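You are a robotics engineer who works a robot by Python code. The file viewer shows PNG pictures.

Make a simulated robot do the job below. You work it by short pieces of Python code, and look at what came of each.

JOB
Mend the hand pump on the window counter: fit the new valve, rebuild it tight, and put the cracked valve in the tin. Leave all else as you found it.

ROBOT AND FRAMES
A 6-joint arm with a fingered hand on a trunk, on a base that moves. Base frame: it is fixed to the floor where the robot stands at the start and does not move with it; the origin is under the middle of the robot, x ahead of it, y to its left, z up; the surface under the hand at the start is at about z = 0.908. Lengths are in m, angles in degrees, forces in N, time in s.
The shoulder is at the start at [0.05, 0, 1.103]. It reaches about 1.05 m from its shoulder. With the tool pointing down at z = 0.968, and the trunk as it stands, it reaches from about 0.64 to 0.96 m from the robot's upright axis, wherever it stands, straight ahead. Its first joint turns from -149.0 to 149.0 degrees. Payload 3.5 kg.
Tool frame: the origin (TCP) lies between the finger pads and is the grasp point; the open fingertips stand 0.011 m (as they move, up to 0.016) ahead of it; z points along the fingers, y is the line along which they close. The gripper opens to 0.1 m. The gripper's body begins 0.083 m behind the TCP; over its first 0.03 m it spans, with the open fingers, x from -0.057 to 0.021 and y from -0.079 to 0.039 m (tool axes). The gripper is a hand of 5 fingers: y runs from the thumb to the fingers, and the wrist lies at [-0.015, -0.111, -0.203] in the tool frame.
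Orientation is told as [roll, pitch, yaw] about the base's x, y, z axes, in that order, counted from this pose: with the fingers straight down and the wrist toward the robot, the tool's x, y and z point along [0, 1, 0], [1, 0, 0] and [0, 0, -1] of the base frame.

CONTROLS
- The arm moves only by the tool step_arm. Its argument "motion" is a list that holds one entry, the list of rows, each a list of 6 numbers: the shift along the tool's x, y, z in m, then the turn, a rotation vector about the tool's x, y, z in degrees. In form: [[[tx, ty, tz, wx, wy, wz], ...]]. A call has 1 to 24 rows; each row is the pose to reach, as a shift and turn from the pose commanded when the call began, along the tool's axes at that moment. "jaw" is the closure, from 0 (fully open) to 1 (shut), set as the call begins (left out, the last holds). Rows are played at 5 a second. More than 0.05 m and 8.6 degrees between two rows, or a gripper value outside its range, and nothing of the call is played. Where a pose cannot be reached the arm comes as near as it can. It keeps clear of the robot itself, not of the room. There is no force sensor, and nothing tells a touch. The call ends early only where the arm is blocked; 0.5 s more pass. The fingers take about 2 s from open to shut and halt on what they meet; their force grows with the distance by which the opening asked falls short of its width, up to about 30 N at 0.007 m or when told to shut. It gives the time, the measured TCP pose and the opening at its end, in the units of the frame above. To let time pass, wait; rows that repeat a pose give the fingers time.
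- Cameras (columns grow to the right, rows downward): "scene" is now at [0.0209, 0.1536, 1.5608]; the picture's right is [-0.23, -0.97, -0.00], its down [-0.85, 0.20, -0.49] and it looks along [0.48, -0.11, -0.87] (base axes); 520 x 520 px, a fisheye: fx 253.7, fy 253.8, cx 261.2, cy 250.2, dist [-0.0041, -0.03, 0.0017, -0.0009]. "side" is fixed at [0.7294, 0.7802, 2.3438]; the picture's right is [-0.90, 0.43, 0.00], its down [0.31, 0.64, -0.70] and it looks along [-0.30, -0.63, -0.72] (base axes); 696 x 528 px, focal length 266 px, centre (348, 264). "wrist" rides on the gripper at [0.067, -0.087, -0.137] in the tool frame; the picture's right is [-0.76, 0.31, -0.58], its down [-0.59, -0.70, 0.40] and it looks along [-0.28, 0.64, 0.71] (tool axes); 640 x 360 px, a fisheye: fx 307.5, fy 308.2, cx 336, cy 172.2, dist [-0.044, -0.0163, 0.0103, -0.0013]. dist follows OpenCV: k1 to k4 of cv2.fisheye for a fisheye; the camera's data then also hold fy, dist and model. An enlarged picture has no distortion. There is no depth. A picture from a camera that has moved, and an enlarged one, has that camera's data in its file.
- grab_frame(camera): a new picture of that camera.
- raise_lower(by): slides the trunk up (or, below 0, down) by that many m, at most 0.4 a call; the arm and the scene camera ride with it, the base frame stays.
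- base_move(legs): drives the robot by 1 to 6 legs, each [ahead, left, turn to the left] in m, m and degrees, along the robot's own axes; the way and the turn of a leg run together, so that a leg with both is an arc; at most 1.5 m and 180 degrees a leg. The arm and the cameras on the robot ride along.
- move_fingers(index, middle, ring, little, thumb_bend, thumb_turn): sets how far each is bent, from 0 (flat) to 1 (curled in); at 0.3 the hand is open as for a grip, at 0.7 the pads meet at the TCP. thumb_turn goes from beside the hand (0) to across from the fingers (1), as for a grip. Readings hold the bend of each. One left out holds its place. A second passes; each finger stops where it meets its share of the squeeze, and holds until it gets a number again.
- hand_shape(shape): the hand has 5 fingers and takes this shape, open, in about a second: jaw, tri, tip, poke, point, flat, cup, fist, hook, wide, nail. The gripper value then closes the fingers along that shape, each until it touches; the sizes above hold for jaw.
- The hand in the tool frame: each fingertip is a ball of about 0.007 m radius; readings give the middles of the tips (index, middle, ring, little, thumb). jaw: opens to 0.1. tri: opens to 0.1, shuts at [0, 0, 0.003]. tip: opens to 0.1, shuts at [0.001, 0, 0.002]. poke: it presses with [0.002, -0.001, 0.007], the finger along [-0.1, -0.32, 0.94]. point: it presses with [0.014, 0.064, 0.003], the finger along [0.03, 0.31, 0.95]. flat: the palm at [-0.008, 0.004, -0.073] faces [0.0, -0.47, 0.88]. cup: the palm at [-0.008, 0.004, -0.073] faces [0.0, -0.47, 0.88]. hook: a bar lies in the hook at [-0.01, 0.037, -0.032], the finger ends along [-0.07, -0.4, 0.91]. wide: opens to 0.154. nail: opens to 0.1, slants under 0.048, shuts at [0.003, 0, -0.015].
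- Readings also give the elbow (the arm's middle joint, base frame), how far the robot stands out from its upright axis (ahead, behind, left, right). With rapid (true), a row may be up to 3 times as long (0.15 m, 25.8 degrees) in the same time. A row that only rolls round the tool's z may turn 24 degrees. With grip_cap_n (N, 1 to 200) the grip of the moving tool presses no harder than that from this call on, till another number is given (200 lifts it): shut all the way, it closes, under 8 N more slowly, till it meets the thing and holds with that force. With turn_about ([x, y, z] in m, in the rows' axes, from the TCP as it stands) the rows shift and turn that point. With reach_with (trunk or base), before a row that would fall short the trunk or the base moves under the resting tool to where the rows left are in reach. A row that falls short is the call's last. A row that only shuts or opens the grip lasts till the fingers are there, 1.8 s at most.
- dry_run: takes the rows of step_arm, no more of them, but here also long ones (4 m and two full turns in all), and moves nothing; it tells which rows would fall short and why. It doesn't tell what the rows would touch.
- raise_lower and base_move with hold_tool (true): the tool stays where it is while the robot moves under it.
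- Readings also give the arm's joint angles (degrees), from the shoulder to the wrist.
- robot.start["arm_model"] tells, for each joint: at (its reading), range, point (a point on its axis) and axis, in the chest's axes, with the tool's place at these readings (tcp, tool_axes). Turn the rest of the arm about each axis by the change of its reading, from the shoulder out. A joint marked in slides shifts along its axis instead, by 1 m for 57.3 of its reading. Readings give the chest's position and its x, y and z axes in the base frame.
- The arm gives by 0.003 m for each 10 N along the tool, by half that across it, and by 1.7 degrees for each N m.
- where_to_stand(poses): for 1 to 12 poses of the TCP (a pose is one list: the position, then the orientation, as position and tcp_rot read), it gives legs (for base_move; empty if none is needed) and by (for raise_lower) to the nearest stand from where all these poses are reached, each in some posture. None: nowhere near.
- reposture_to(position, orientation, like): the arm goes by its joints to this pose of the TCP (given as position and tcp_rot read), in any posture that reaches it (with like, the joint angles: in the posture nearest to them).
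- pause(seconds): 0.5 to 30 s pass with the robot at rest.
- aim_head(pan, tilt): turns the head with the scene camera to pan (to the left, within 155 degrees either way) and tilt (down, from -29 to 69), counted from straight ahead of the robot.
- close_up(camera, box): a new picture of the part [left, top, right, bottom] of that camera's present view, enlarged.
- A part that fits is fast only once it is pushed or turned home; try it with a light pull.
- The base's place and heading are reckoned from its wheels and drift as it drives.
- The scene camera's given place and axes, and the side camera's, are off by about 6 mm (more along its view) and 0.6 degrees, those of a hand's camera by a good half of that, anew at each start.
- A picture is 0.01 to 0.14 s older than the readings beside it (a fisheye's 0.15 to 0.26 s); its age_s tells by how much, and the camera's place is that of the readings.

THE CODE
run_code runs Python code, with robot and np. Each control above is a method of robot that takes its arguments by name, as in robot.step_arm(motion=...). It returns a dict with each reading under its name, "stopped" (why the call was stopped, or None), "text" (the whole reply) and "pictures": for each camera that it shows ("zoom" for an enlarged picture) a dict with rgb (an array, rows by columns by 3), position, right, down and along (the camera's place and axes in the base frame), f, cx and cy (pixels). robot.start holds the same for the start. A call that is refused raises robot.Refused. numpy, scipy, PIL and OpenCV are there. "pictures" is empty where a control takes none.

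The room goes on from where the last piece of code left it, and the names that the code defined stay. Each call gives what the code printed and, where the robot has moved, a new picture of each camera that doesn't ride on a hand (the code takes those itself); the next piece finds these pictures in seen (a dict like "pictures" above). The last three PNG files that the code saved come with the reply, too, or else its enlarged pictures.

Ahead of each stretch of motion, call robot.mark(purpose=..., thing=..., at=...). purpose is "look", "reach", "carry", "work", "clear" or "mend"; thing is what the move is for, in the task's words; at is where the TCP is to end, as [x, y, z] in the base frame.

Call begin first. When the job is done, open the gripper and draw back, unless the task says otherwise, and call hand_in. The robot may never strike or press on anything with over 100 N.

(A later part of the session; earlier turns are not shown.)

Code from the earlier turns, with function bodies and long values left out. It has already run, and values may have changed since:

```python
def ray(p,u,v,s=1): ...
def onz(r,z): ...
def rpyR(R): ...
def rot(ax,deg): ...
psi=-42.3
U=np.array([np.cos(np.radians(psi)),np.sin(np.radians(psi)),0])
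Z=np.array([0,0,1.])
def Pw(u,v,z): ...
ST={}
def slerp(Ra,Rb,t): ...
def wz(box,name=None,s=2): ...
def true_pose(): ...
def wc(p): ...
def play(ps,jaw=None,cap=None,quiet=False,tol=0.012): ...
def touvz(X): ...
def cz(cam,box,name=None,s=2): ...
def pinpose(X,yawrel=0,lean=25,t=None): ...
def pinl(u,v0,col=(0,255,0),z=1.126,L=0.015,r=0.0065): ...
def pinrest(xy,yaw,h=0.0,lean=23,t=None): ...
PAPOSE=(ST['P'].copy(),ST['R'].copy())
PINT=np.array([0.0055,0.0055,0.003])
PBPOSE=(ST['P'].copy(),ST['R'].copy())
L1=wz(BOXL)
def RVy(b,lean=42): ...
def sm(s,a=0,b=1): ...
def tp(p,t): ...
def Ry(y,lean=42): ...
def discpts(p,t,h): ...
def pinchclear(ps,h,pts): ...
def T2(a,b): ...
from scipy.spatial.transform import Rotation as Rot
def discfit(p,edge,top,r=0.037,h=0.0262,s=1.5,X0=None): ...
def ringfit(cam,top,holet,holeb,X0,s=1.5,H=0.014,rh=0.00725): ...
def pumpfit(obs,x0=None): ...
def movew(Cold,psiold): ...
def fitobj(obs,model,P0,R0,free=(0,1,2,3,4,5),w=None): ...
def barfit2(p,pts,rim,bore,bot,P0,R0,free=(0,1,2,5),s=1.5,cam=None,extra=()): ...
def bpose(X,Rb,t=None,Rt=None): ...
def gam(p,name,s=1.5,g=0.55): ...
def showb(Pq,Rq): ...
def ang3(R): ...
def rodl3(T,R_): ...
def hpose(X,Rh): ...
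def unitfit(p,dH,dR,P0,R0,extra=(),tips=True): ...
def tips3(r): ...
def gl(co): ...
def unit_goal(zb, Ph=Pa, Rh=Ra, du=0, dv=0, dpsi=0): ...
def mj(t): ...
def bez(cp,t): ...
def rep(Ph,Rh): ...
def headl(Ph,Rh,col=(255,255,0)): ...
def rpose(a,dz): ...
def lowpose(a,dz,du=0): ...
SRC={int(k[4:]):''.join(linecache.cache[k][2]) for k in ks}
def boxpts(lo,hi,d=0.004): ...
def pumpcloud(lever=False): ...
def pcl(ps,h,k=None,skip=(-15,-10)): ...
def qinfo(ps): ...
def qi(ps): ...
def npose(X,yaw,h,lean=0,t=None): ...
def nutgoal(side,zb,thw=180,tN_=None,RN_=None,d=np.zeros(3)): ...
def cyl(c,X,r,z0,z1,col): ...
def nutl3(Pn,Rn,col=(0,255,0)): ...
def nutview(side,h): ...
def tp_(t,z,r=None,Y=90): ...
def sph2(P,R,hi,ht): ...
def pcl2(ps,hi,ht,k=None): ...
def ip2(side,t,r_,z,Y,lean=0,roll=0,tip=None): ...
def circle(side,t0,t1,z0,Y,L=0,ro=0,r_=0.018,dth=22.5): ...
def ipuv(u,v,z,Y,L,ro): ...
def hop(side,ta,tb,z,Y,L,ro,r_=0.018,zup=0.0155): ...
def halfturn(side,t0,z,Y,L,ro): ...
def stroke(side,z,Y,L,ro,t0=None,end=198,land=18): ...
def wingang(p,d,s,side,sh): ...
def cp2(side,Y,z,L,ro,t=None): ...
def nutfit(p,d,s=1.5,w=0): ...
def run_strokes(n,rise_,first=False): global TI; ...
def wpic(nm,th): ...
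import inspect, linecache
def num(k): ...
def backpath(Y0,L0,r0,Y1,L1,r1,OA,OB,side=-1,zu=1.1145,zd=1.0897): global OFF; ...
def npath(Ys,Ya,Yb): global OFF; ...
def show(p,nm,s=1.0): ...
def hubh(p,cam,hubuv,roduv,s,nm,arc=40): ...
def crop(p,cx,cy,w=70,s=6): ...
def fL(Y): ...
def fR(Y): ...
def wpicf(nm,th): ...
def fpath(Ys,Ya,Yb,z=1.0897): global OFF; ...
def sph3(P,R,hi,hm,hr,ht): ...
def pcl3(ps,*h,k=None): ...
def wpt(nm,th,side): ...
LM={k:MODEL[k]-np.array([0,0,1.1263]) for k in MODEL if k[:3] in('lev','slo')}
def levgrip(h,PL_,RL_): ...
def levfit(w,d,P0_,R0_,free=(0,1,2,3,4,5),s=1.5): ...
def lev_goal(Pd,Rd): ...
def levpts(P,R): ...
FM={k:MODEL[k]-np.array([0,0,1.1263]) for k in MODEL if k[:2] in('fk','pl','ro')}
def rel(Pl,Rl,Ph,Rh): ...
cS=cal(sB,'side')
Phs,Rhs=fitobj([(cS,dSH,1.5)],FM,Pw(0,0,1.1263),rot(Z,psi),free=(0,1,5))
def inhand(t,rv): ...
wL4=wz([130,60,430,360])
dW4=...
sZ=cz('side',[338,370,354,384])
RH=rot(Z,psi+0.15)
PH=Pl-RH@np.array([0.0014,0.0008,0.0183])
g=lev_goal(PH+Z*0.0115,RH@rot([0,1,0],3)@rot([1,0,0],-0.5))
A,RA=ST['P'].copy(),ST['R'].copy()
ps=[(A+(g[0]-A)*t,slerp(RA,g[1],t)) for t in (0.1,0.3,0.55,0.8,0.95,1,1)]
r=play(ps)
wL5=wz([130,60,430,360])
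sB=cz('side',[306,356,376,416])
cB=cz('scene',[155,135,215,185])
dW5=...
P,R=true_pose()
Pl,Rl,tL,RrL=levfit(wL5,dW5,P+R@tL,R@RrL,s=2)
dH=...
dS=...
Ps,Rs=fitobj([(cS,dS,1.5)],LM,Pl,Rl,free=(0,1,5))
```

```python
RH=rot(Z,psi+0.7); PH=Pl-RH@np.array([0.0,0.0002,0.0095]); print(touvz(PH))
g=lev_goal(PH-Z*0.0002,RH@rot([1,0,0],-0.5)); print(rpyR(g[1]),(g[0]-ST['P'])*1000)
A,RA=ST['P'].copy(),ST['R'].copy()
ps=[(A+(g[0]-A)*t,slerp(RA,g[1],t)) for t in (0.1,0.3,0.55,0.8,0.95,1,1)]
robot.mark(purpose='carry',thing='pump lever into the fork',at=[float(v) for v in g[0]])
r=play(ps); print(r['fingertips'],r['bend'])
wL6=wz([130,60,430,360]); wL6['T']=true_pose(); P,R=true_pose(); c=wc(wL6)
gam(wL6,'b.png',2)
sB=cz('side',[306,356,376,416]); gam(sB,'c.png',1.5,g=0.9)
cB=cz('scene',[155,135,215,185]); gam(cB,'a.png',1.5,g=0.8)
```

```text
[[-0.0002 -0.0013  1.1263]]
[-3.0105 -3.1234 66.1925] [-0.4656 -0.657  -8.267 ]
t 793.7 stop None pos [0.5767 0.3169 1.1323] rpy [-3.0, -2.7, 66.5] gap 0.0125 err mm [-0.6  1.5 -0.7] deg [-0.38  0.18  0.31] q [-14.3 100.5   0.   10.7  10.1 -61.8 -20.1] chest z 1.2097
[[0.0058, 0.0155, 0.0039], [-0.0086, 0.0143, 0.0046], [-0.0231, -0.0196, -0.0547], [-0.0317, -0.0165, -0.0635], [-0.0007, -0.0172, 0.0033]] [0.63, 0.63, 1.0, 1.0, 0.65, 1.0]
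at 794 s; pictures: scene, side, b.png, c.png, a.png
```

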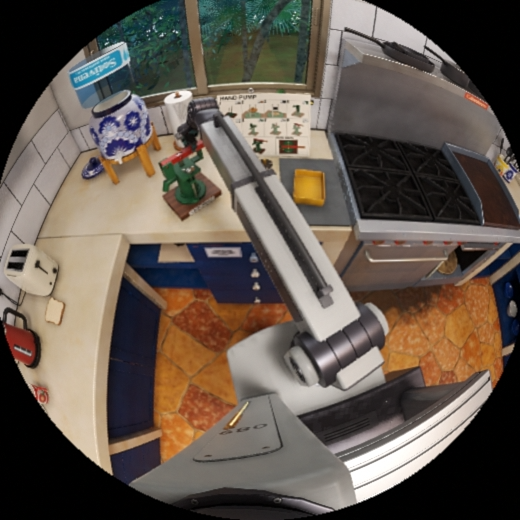

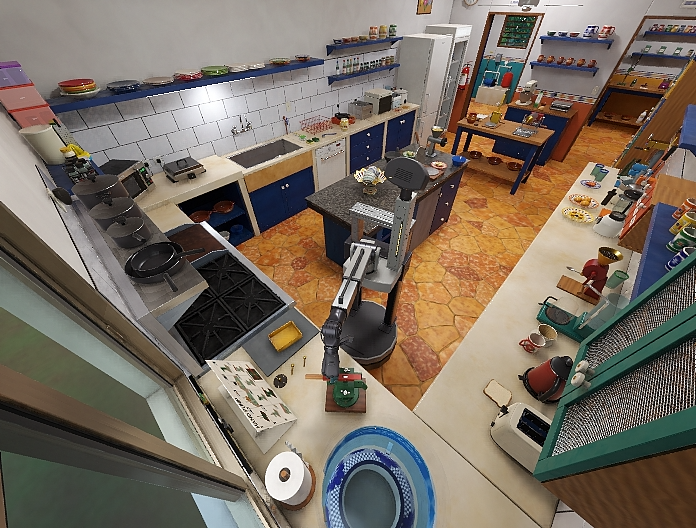

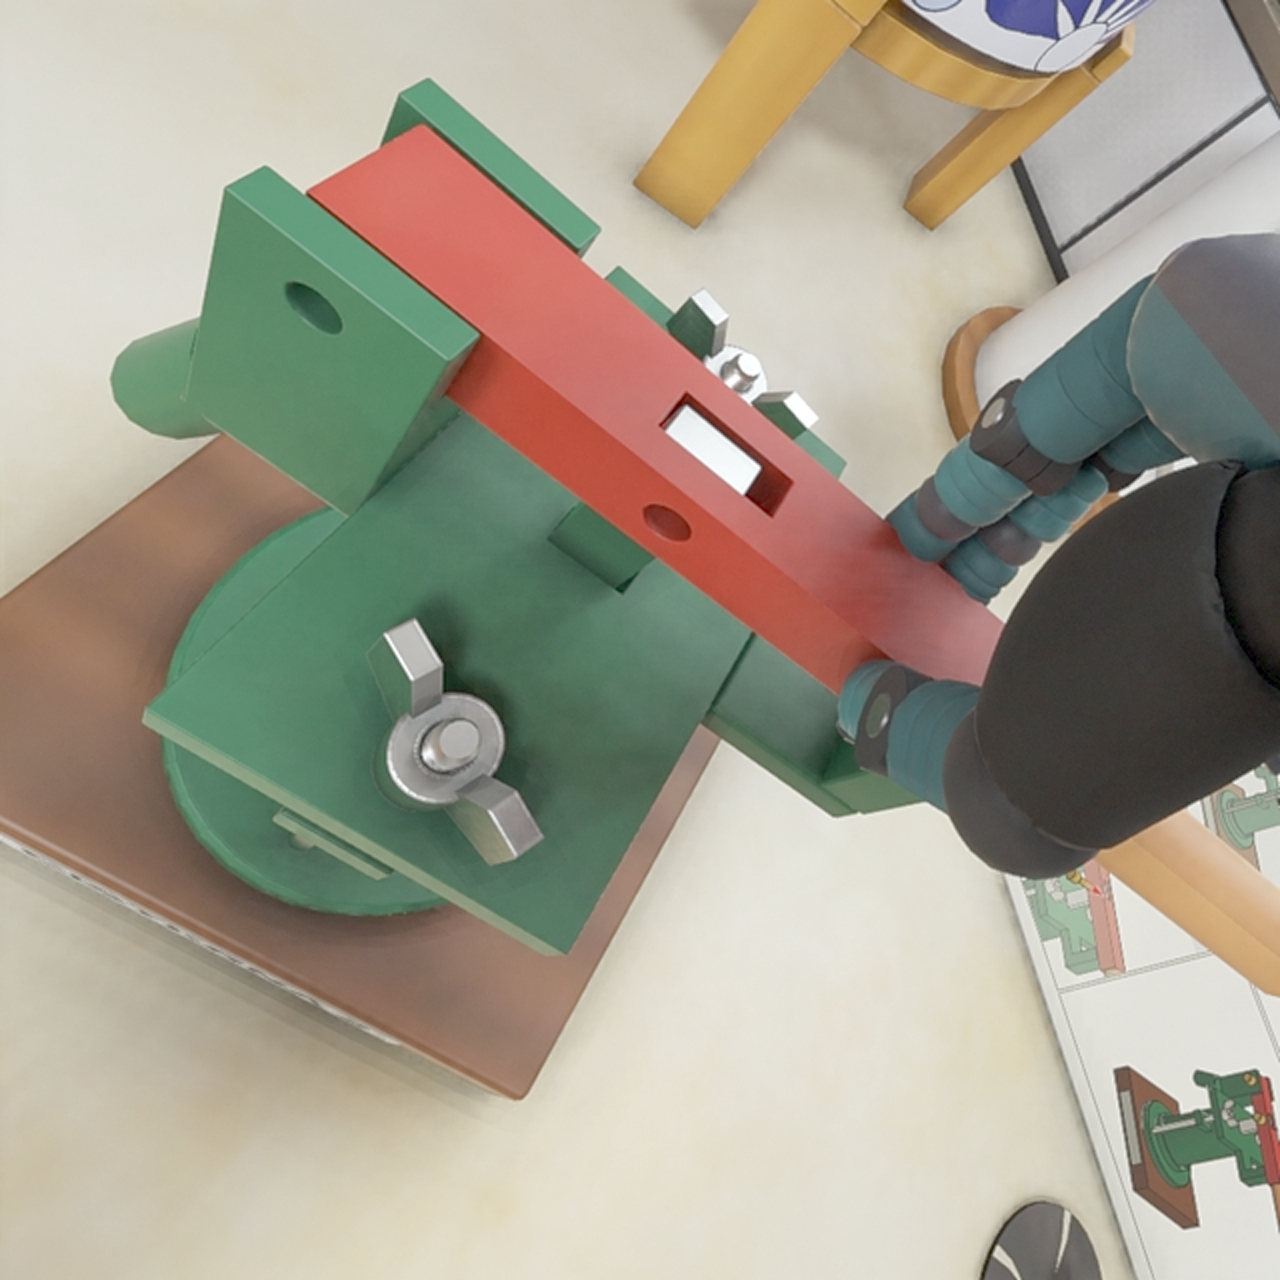

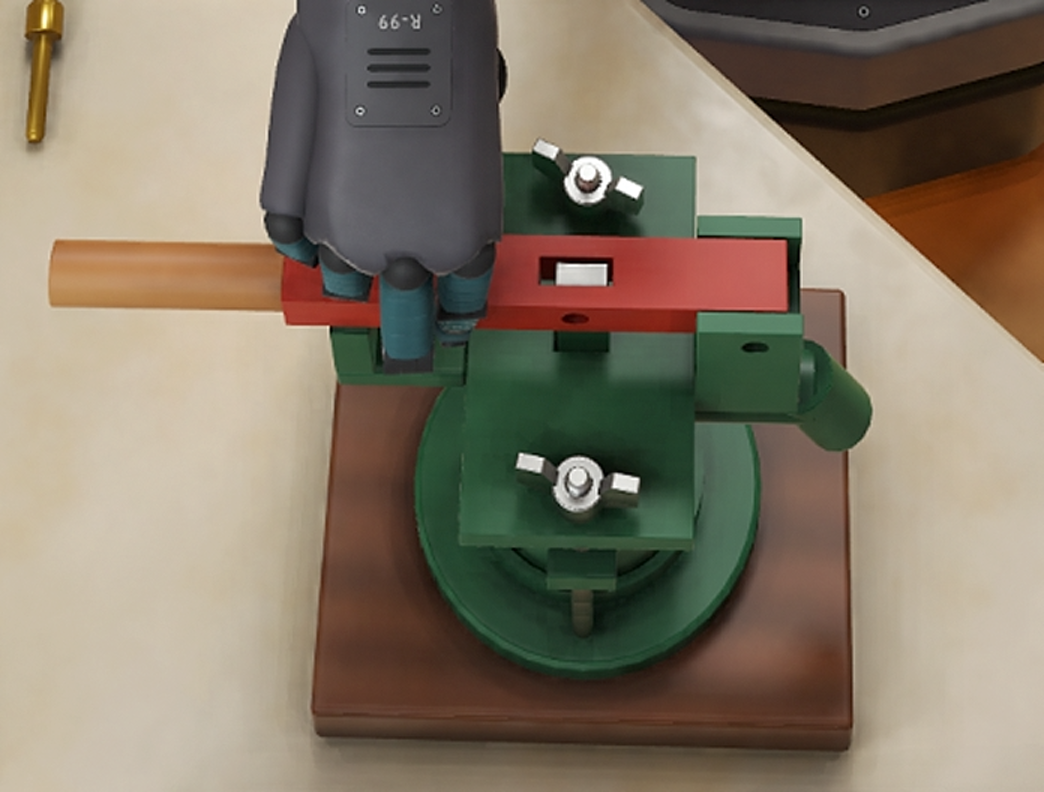

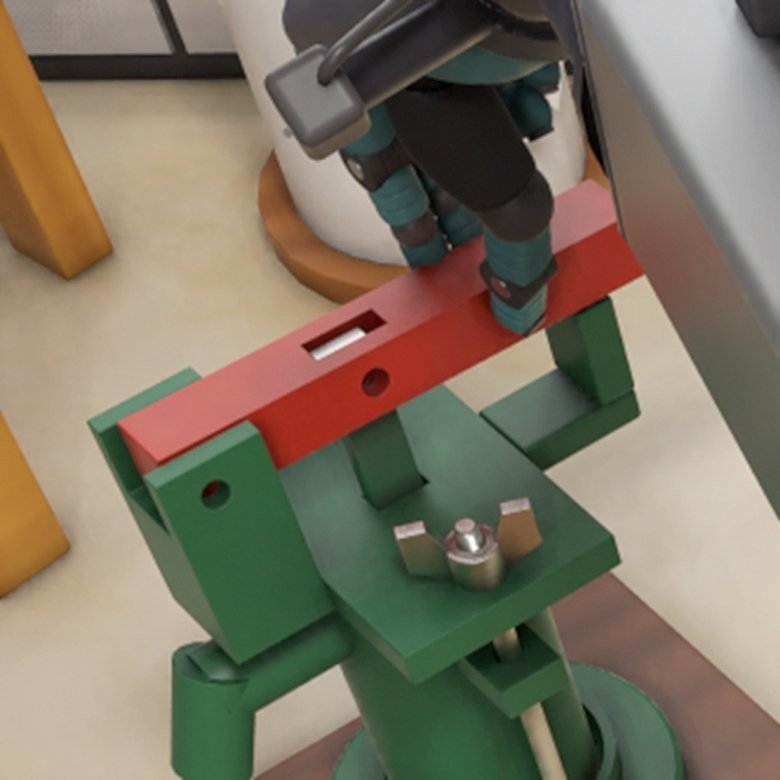

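```python
dW6={'lev_pf':(423,124),'lev_pn':(307,192),'slot_pf':(687,392),'slot_pn':(657,425),'slot_hf':(794,484),'slot_hn':(774,518),'lh_rn':(667,522)}
P,R=true_pose()
Pl,Rl,tL,RrL=levfit(wL6,dW6,P+R@tL,R@RrL,s=2)
dH={'fk_pn':(225,189),'fk_pni':(266,166),'fk_hn':(451,364),'fk_hni':(480,335),'pl_pn':(147,707),'pl_hn':(569,951),'fh_n':(314,307),'fk_pfi':(399,95),'fk_pf':(430,78),'fk_hf':(601,231),'fk_hfi':(582,250)}
for free in ((0,1,2,5),(0,1,2,3,4,5)):
    Ph,Rh=fitobj([(wc(wL6),dH,2)],FM,Pw(0,0,1.1263),rot(Z,psi),free=free); print((touvz(Ph)[0]*1000).round(1),Rot.from_matrix(rot(Z,psi).T@Rh).as_rotvec(degrees=True).round(2)); rel(Pl,Rl,Ph,Rh)
def inH(p,uv,z,s,Ph,Rh):
    X=onz(ray(wc(p),*uv,s),Ph[2]+z); return (Rh.T@(X-Ph)*1000).round(1)
print('rod',[inH(wL6,q,0.0087,2,Ph,Rh) for q in ((665,431),(686,404),(762,467),(744,495))])
print('lever end',[inH(wL6,q,0.0102,2,Ph,Rh) for q in ((423,124),(307,192))])
dS={'lev_pn':(785,240),'lev_pf':(787,311),'slot_hn':(539,256),'slot_pn':(613,257),'slot_hf':(539,286),'slot_pf':(613,286),'lh_rf':(575,318),'levb_hf':(287,324),'lev_hf':(282,298)}
dSH={'pl_pn':(696,157),'pl_pf':(693,537),'pl_hf':(460,533),'fk_pf':(802,333),'fk_hf':(697,331),'fk_pfi':(802,314),'fk_hfi':(697,312),'fh_f':(755,347),'fk_pn':(801,219),'fk_hn':(698,216)}
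Phs,Rhs=fitobj([(cS,dSH,1.5)],FM,Pw(0,0,1.1263),rot(Z,psi),free=(0,1,5)); print((touvz(Phs)[0]*1000).round(1),Rot.from_matrix(rot(Z,psi).T@Rhs).as_rotvec(degrees=True).round(2))
Ps,Rs=fitobj([(cS,dS,1.5)],LM,Pw(0,0,1.126),rot(Z,psi),free=(0,1,5)); rel(Ps,Rs,Phs,Rhs)
# the original, pinned state for comparison
gam(L1,'a.png',2)
```

```text
rms 1.15 max 2.6
lever in tool mm [48.8  0.8  3. ] rot(u,v,z) deg [-2.32  2.52 -3.43] world [0.534  0.3385 1.1263]
rms 2.36 max 6.1
[  -0.    -0.1 1125.3] [0.   0.   0.42]
lever rel head: pivot [1.9 0.1 0.5] slot [ 1.9 -0.7  1.1] stop [ 1.8 -1.9  1.9] rot [ 0.81 -0.58 -0.79]
rms 1.71 max 3.5
[   0.2   -0.7 1125.8] [1.12 0.33 0.27]
lever rel head: pivot [ 1.7  0.5 -0.4] slot [ 1.7 -0.2  0.6] stop [ 1.6 -1.1  1.9] rot [-0.31 -0.91 -0.64]
rod [array([-9.4, -2.9,  8.7]), array([-9.5,  4.3,  8.6]), array([8.1, 4.3, 8.7]), array([ 8.2, -2.9,  8.8])]
lever end [array([-70. ,  12.9,   9.6]), array([-70.1, -10.9,  10. ])]
rms 0.74 max 1.5
[   0.5   -0.6 1126.3] [0.   0.   0.16]
rms 0.83 max 2.5
lever rel head: pivot [ 1.6 -0.6 -0.3] slot [ 1.6 -0.6 -0.3] stop [ 1.6 -0.6 -0.3] rot [ 0.    0.   -0.01]
at 794 s; pictures: a.png
```

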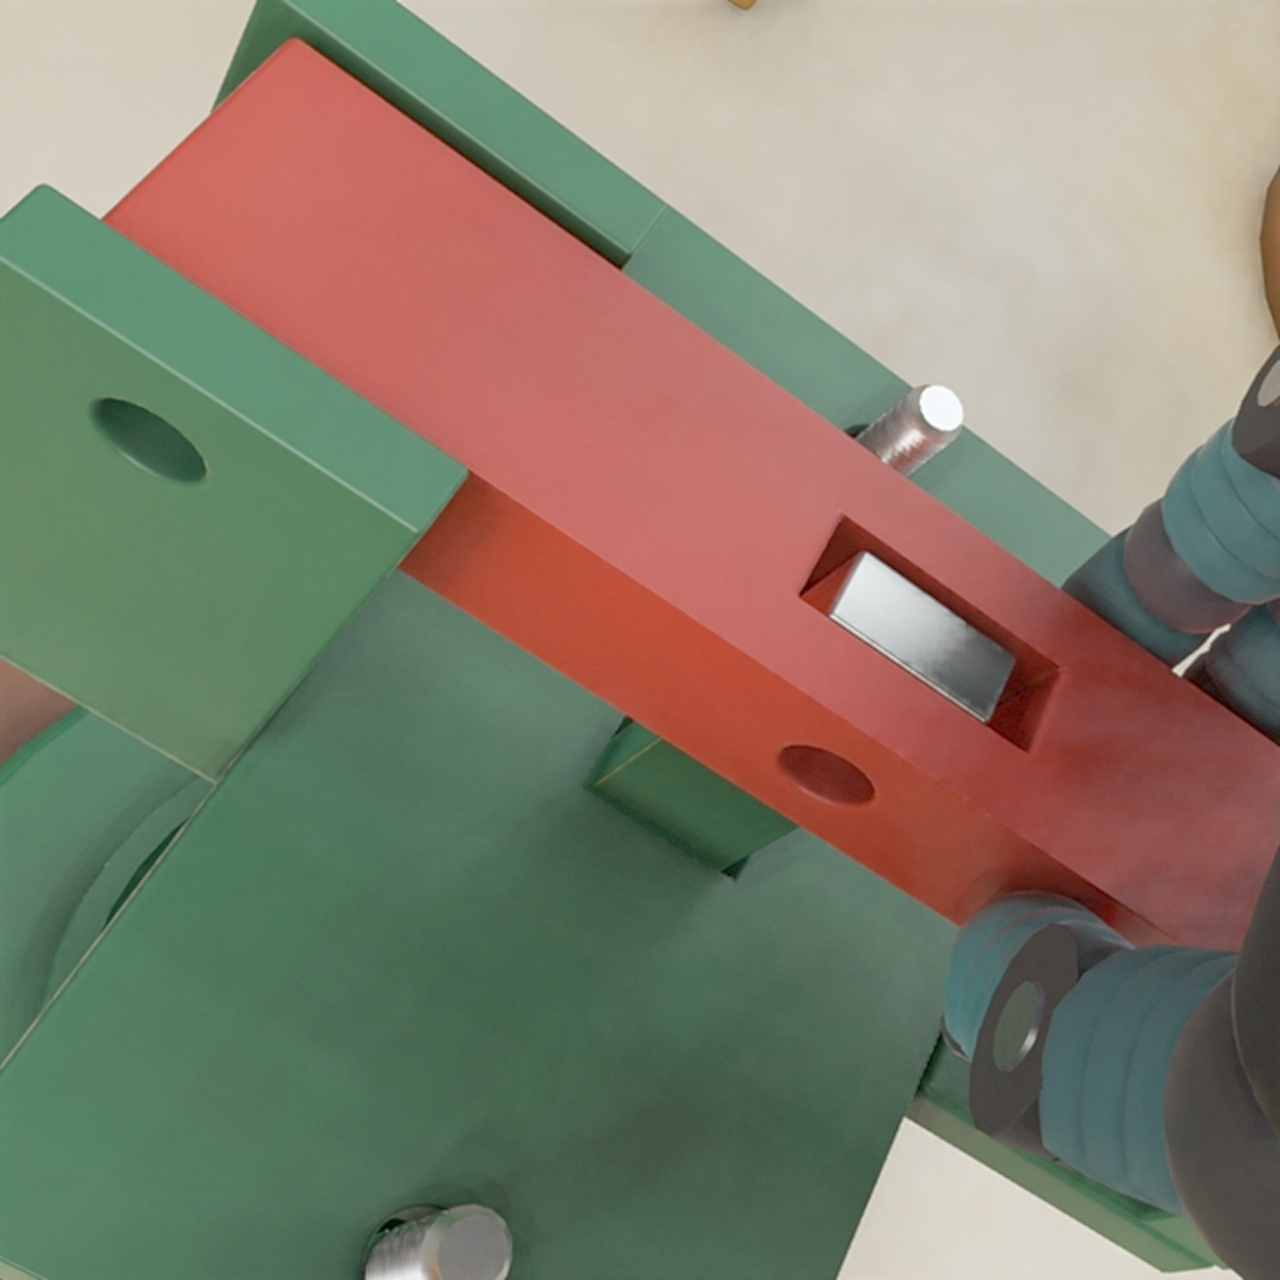

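```python
A,RA=ST['P'].copy(),ST['R'].copy(); dP=-U*0.0016-Z*0.0003
ps=[(A+dP*t,RA) for t in (0.0,0.2,0.5,0.8,1,1)]
robot.mark(purpose='work',thing='pump lever, line its holes up with the fork',at=[float(v) for v in A+dP])
r=play(ps,jaw=0.79); print(r['fingertips'],r['bend'])
BOXF=[170,100,350,280]
wL7=wz(BOXF); wL7['T']=true_pose(); gam(wL7,'b.png',2)
sB=cz('side',[306,356,376,416]); gam(sB,'c.png',1.5,g=0.9)
```

```text
t 795.7 stop None pos [0.5762 0.3157 1.1328] rpy [-3.0, -2.8, 66.4] gap 0.0209 err mm [ 0.3 -0.5  0.1] deg [-0.29  0.14  0.21] q [-14.3 100.5   0.   10.6  10.  -61.7 -20.1] chest z 1.2097
[[0.0087, 0.0173, 0.003], [-0.0089, 0.0176, 0.0041], [-0.0228, -0.0168, -0.0415], [-0.0327, -0.0165, -0.0503], [0.0, -0.0201, 0.0028]] [0.6, 0.61, 0.94, 0.97, 0.61, 1.0]
at 796 s; pictures: scene, side, b.png, c.png
```

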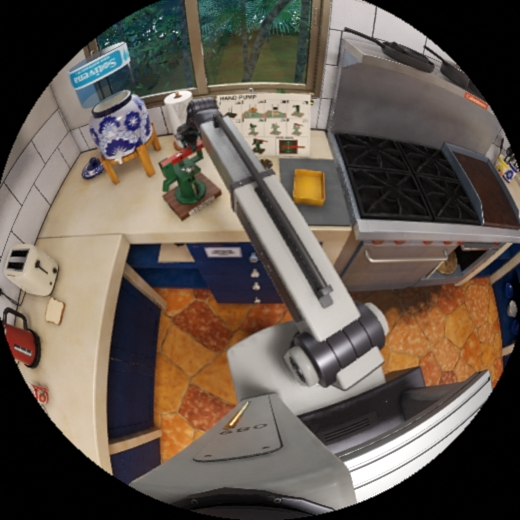

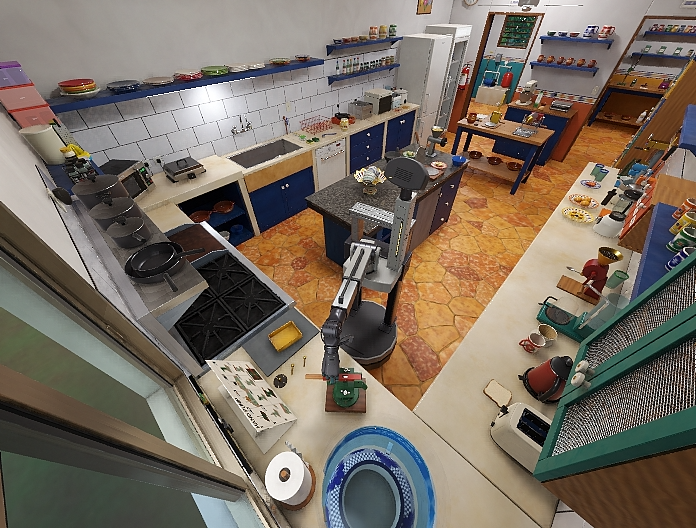

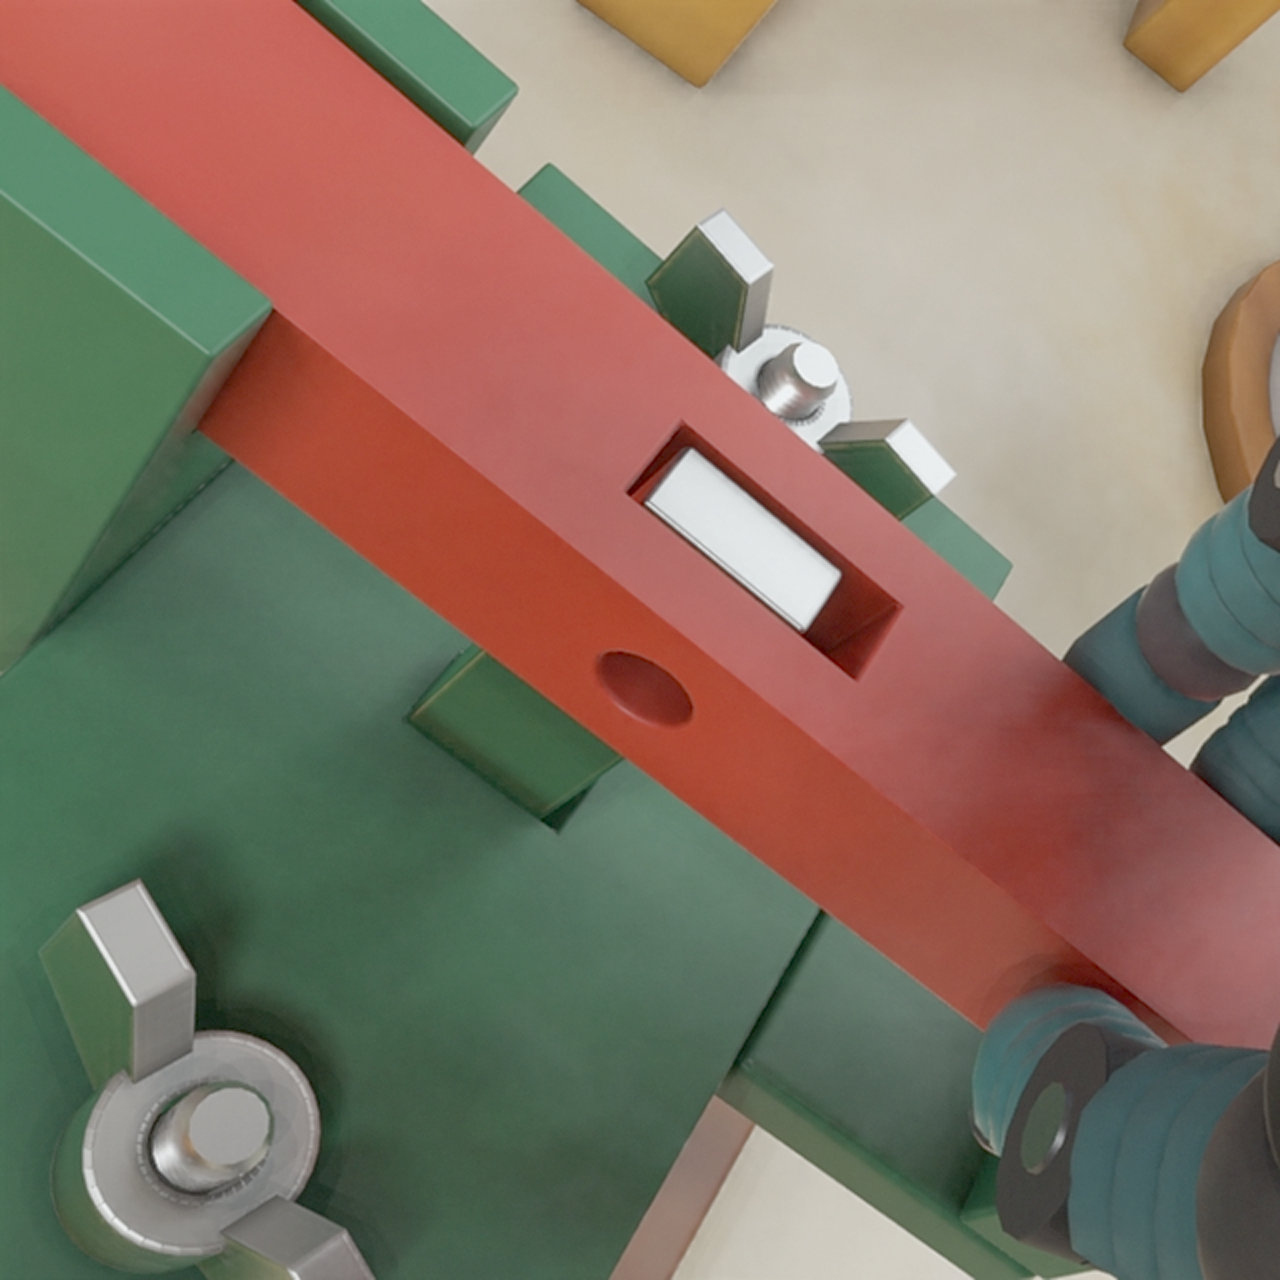

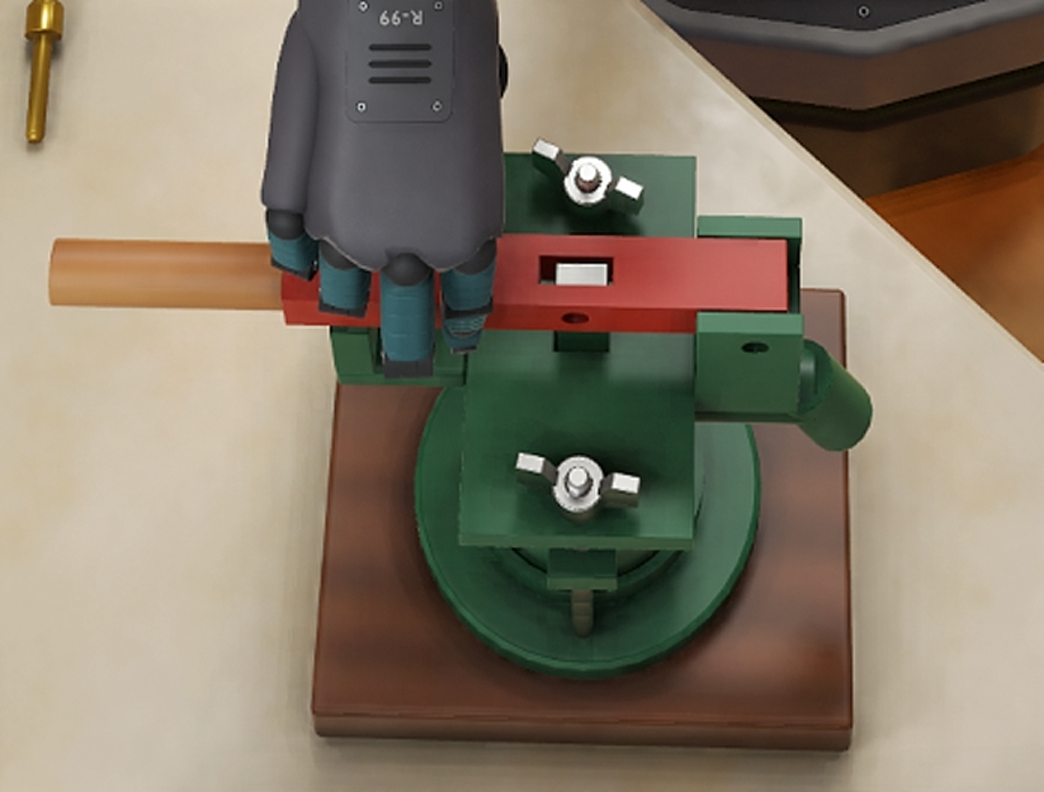

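```python
A,RA=ST['P'].copy(),ST['R'].copy(); dP=-U*0.0020
ps=[(A+dP*t,RA) for t in (0,0,0,0.15,0.45,0.8,1,1,1)]
robot.mark(purpose='work',thing='pump lever, line its holes up with the fork',at=[float(v) for v in A+dP])
r=play(ps,jaw=0.835); print(r['fingertips'],r['bend'])
BOXF=[140,60,350,270]
wL7=wz(BOXF); wL7['T']=true_pose(); gam(wL7,'b.png',2)
sB=cz('side',[306,356,376,416]); gam(sB,'c.png',1.5,g=0.9)
```

```text
t 799.0 stop None pos [0.5736 0.3179 1.1308] rpy [-3.0, -2.8, 66.4] gap 0.0183 err mm [-0.5  0.8 -1.9] deg [-0.29  0.14  0.21] q [-14.6 100.4   0.   10.6   9.8 -61.6 -19.7] chest z 1.2092
[[0.0082, 0.0154, 0.0041], [-0.0087, 0.0156, 0.0041], [-0.0228, -0.019, -0.0549], [-0.0316, -0.017, -0.0625], [-0.0009, -0.0185, 0.0038]] [0.62, 0.63, 1.0, 1.0, 0.62, 1.0]
at 799 s; pictures: scene, side, b.png, c.png
```

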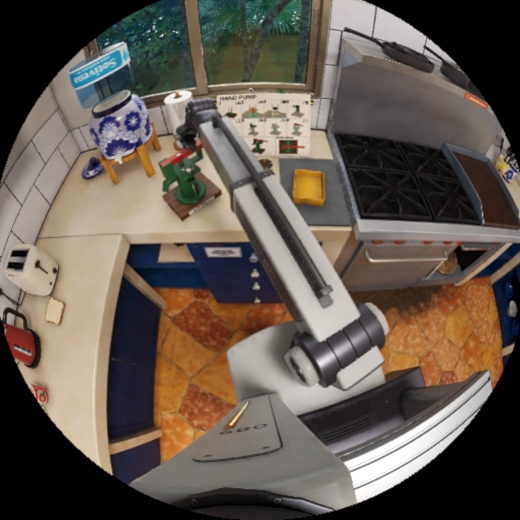

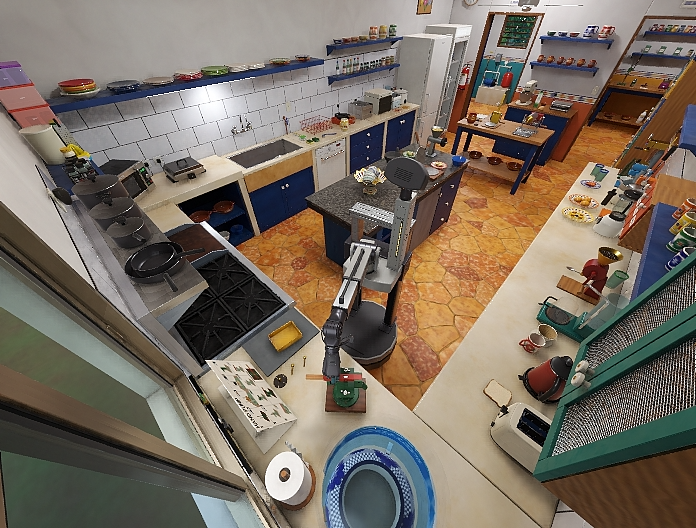

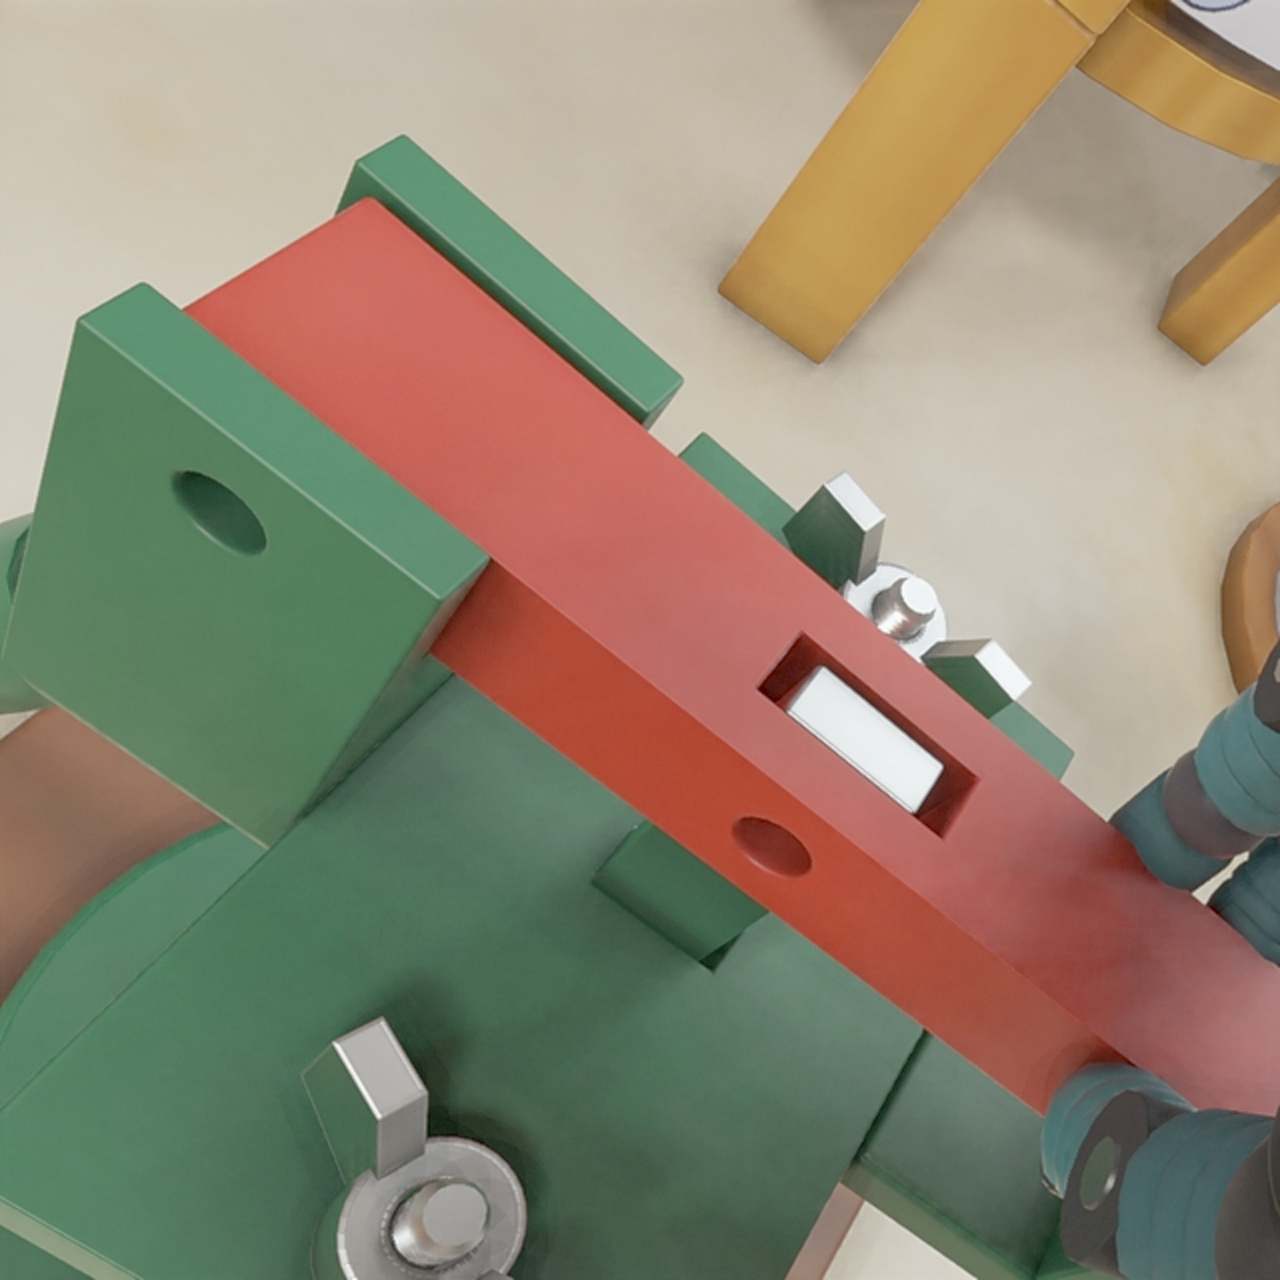

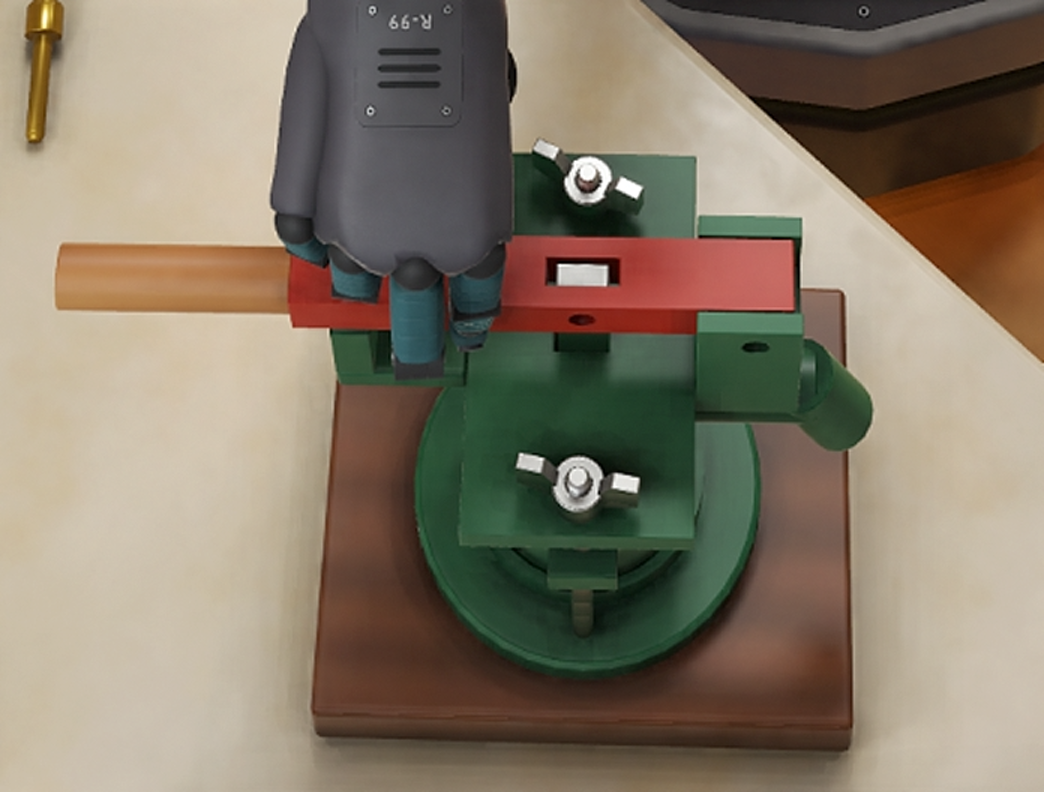

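```python
dW7={'lev_pf':(370,196),'slot_pf':(803,632),'slot_pn':(756,688),'slot_hf':(979,778),'slot_hn':(944,837),'lh_rn':(772,846)}
P,R=true_pose()
Pl,Rl,tL,RrL=levfit(wL7,dW7,P+R@tL,R@RrL,s=2)
dH={'fk_pn':(78,319),'fk_pni':(146,282),'fk_hn':(444,601),'fk_hni':(491,557),'fh_n':(219,513),'fk_pfi':(357,160),'fk_pf':(404,134),'fk_hf':(684,380),'fk_hfi':(650,412),'pl_pf':(703,432),'pl_hf':(1075,752)}
Ph,Rh=fitobj([(wc(wL7),dH,2)],FM,Pw(0,0,1.1263),rot(Z,psi)); print((touvz(Ph)[0]*1000).round(1),Rot.from_matrix(rot(Z,psi).T@Rh).as_rotvec(degrees=True).round(2)); rel(Pl,Rl,Ph,Rh)
print('rod',[inH(wL7,q,0.0087,2,Ph,Rh) for q in ((787,712),(821,665),(944,767),(914,813))])
print('lever end',[inH(wL7,q,0.0102,2,Ph,Rh) for q in ((370,196),)])
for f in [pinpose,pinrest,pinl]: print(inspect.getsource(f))
print(PINT,PAPOSE[0],rpyR(PAPOSE[1]),PBPOSE[0],rpyR(PBPOSE[1]))
for j in range(122,137): print('-----',j); print(SRC[j][:1000])
```

```text
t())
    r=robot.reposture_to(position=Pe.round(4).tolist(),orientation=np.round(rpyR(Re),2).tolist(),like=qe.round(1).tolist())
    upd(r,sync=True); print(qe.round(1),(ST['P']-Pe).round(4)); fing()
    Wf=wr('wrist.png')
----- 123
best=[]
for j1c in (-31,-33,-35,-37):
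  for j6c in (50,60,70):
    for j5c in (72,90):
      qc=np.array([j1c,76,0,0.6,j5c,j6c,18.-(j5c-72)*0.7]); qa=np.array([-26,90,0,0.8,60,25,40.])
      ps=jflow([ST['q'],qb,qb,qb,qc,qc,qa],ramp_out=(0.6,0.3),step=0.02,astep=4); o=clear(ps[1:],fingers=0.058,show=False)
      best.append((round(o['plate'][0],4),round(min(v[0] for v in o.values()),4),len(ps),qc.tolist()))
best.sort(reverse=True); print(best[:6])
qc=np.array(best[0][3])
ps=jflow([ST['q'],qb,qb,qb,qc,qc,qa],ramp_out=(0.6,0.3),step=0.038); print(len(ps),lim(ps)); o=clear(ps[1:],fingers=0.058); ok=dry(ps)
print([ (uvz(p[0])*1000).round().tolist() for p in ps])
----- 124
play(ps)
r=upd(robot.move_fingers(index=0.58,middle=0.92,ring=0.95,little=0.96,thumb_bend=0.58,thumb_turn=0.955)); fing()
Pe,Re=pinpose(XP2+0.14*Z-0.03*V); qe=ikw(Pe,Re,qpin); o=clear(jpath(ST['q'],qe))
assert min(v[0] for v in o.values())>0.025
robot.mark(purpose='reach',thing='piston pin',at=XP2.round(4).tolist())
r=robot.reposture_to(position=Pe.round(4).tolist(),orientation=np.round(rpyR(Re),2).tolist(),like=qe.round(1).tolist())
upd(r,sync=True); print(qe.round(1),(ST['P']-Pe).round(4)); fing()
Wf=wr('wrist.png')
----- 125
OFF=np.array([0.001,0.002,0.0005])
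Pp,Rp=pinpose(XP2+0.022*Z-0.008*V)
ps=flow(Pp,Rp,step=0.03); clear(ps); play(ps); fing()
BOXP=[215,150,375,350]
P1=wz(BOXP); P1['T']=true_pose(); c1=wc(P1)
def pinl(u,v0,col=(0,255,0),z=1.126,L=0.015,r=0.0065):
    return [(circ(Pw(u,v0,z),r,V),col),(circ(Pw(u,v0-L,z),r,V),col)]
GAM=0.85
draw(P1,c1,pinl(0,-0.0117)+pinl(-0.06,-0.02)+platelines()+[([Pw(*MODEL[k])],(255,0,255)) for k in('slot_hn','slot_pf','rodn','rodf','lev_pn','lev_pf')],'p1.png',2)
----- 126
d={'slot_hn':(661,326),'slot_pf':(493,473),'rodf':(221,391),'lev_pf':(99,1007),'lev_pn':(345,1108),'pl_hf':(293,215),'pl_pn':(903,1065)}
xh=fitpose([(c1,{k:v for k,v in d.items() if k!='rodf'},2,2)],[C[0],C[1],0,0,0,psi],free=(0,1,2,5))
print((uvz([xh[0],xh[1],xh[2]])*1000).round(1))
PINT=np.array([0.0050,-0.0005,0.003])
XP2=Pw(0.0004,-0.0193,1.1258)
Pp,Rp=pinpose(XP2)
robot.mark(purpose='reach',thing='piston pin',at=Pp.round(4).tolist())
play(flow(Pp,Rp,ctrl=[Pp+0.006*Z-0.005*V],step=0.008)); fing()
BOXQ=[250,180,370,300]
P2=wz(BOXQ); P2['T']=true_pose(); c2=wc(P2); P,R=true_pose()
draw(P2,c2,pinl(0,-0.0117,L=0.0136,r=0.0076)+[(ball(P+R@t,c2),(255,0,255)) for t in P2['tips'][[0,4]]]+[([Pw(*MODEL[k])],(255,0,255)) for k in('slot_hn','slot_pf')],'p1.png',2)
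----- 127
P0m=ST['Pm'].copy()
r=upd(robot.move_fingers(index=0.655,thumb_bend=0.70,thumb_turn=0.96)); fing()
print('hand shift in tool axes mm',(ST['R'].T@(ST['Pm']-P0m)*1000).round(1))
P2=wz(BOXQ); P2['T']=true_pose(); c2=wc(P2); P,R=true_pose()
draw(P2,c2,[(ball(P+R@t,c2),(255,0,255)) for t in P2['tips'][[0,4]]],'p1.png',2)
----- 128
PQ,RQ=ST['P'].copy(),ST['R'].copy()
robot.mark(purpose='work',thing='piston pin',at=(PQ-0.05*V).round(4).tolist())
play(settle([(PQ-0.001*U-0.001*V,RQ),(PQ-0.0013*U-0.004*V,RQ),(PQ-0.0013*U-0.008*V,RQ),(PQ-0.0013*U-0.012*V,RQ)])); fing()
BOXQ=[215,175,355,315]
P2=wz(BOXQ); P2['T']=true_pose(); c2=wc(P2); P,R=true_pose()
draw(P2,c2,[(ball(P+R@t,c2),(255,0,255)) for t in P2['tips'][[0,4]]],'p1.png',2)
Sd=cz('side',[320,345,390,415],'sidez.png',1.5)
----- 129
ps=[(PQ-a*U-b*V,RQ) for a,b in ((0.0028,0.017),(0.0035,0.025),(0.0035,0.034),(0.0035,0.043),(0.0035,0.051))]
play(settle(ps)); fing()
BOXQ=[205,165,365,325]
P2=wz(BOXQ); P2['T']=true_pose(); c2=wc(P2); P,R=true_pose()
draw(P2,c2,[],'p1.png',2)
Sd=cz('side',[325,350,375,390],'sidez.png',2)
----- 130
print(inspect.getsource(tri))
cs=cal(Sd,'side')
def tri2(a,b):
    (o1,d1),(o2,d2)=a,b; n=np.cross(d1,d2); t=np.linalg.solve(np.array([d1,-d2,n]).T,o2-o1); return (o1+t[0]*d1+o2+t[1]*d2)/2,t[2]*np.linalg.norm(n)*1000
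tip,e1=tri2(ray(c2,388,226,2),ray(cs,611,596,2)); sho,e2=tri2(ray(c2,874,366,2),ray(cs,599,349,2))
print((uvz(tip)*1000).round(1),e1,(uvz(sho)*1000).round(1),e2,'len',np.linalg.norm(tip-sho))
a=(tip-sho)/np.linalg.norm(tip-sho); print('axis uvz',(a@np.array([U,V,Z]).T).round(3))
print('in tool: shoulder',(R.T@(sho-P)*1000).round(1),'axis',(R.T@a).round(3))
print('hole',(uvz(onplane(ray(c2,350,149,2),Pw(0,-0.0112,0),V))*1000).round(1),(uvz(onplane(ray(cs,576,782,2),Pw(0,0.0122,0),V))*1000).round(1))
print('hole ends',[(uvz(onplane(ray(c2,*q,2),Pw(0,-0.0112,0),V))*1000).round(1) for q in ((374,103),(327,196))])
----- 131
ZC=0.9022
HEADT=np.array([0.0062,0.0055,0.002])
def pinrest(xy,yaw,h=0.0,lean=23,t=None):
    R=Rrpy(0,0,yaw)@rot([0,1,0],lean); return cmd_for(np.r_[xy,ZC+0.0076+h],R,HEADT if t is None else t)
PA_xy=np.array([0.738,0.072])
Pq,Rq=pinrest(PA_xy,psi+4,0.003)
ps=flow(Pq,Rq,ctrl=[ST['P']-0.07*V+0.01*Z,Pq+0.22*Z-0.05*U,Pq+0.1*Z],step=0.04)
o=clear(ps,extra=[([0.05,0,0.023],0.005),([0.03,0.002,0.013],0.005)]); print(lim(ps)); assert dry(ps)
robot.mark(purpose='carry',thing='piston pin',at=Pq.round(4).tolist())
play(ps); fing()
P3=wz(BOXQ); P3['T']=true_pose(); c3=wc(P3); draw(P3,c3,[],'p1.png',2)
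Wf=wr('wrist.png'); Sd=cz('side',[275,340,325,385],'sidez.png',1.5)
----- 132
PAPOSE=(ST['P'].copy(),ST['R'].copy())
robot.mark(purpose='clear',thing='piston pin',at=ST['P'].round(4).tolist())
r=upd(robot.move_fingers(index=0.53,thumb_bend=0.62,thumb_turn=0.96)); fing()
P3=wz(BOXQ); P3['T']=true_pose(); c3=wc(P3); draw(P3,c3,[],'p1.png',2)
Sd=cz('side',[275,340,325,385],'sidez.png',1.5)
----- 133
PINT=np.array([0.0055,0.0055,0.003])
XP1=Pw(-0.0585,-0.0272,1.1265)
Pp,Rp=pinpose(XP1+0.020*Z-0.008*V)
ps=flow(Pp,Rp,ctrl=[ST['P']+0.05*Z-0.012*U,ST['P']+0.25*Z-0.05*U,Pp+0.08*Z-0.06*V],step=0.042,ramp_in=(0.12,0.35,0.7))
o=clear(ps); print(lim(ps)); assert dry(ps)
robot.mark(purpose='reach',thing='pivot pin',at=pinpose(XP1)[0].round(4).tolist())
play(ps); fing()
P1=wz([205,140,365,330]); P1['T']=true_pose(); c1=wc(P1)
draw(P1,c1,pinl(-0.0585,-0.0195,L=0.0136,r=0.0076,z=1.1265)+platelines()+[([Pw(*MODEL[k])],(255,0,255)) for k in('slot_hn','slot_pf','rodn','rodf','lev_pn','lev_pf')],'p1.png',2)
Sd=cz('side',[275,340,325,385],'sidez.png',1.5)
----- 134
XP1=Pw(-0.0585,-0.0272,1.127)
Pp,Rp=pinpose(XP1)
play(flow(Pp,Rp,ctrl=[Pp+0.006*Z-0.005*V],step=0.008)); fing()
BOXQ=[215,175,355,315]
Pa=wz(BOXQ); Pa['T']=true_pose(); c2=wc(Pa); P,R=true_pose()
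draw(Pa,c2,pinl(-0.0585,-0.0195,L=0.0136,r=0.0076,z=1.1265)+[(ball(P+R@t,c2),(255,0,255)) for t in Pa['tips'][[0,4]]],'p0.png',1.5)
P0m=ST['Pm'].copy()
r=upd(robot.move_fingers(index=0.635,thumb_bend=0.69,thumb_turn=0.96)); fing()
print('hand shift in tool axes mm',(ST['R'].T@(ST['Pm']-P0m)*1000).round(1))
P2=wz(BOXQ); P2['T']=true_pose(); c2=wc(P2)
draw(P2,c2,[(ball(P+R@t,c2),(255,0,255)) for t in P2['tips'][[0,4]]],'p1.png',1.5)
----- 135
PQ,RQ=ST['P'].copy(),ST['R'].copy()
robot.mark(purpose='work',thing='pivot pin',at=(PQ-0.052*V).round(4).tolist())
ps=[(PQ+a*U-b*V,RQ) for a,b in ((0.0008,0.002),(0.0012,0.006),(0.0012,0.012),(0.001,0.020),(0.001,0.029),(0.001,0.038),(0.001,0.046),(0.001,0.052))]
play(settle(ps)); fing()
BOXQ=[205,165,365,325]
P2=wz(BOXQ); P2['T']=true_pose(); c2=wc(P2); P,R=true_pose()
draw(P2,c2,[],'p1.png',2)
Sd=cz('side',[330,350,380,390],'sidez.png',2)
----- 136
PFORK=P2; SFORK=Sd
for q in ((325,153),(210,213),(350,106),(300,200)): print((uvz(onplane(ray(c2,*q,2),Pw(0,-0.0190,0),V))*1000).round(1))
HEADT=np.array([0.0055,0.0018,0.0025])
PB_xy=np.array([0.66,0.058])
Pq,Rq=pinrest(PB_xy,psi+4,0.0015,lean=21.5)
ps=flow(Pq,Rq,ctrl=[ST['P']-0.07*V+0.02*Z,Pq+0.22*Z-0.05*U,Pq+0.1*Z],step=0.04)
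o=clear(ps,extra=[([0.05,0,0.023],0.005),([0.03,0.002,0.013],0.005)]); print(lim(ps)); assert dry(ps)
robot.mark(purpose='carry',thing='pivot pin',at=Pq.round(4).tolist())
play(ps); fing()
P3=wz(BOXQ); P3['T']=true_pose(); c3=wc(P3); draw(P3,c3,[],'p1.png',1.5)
at 799 s; pictures: none, as the robot has not moved
```

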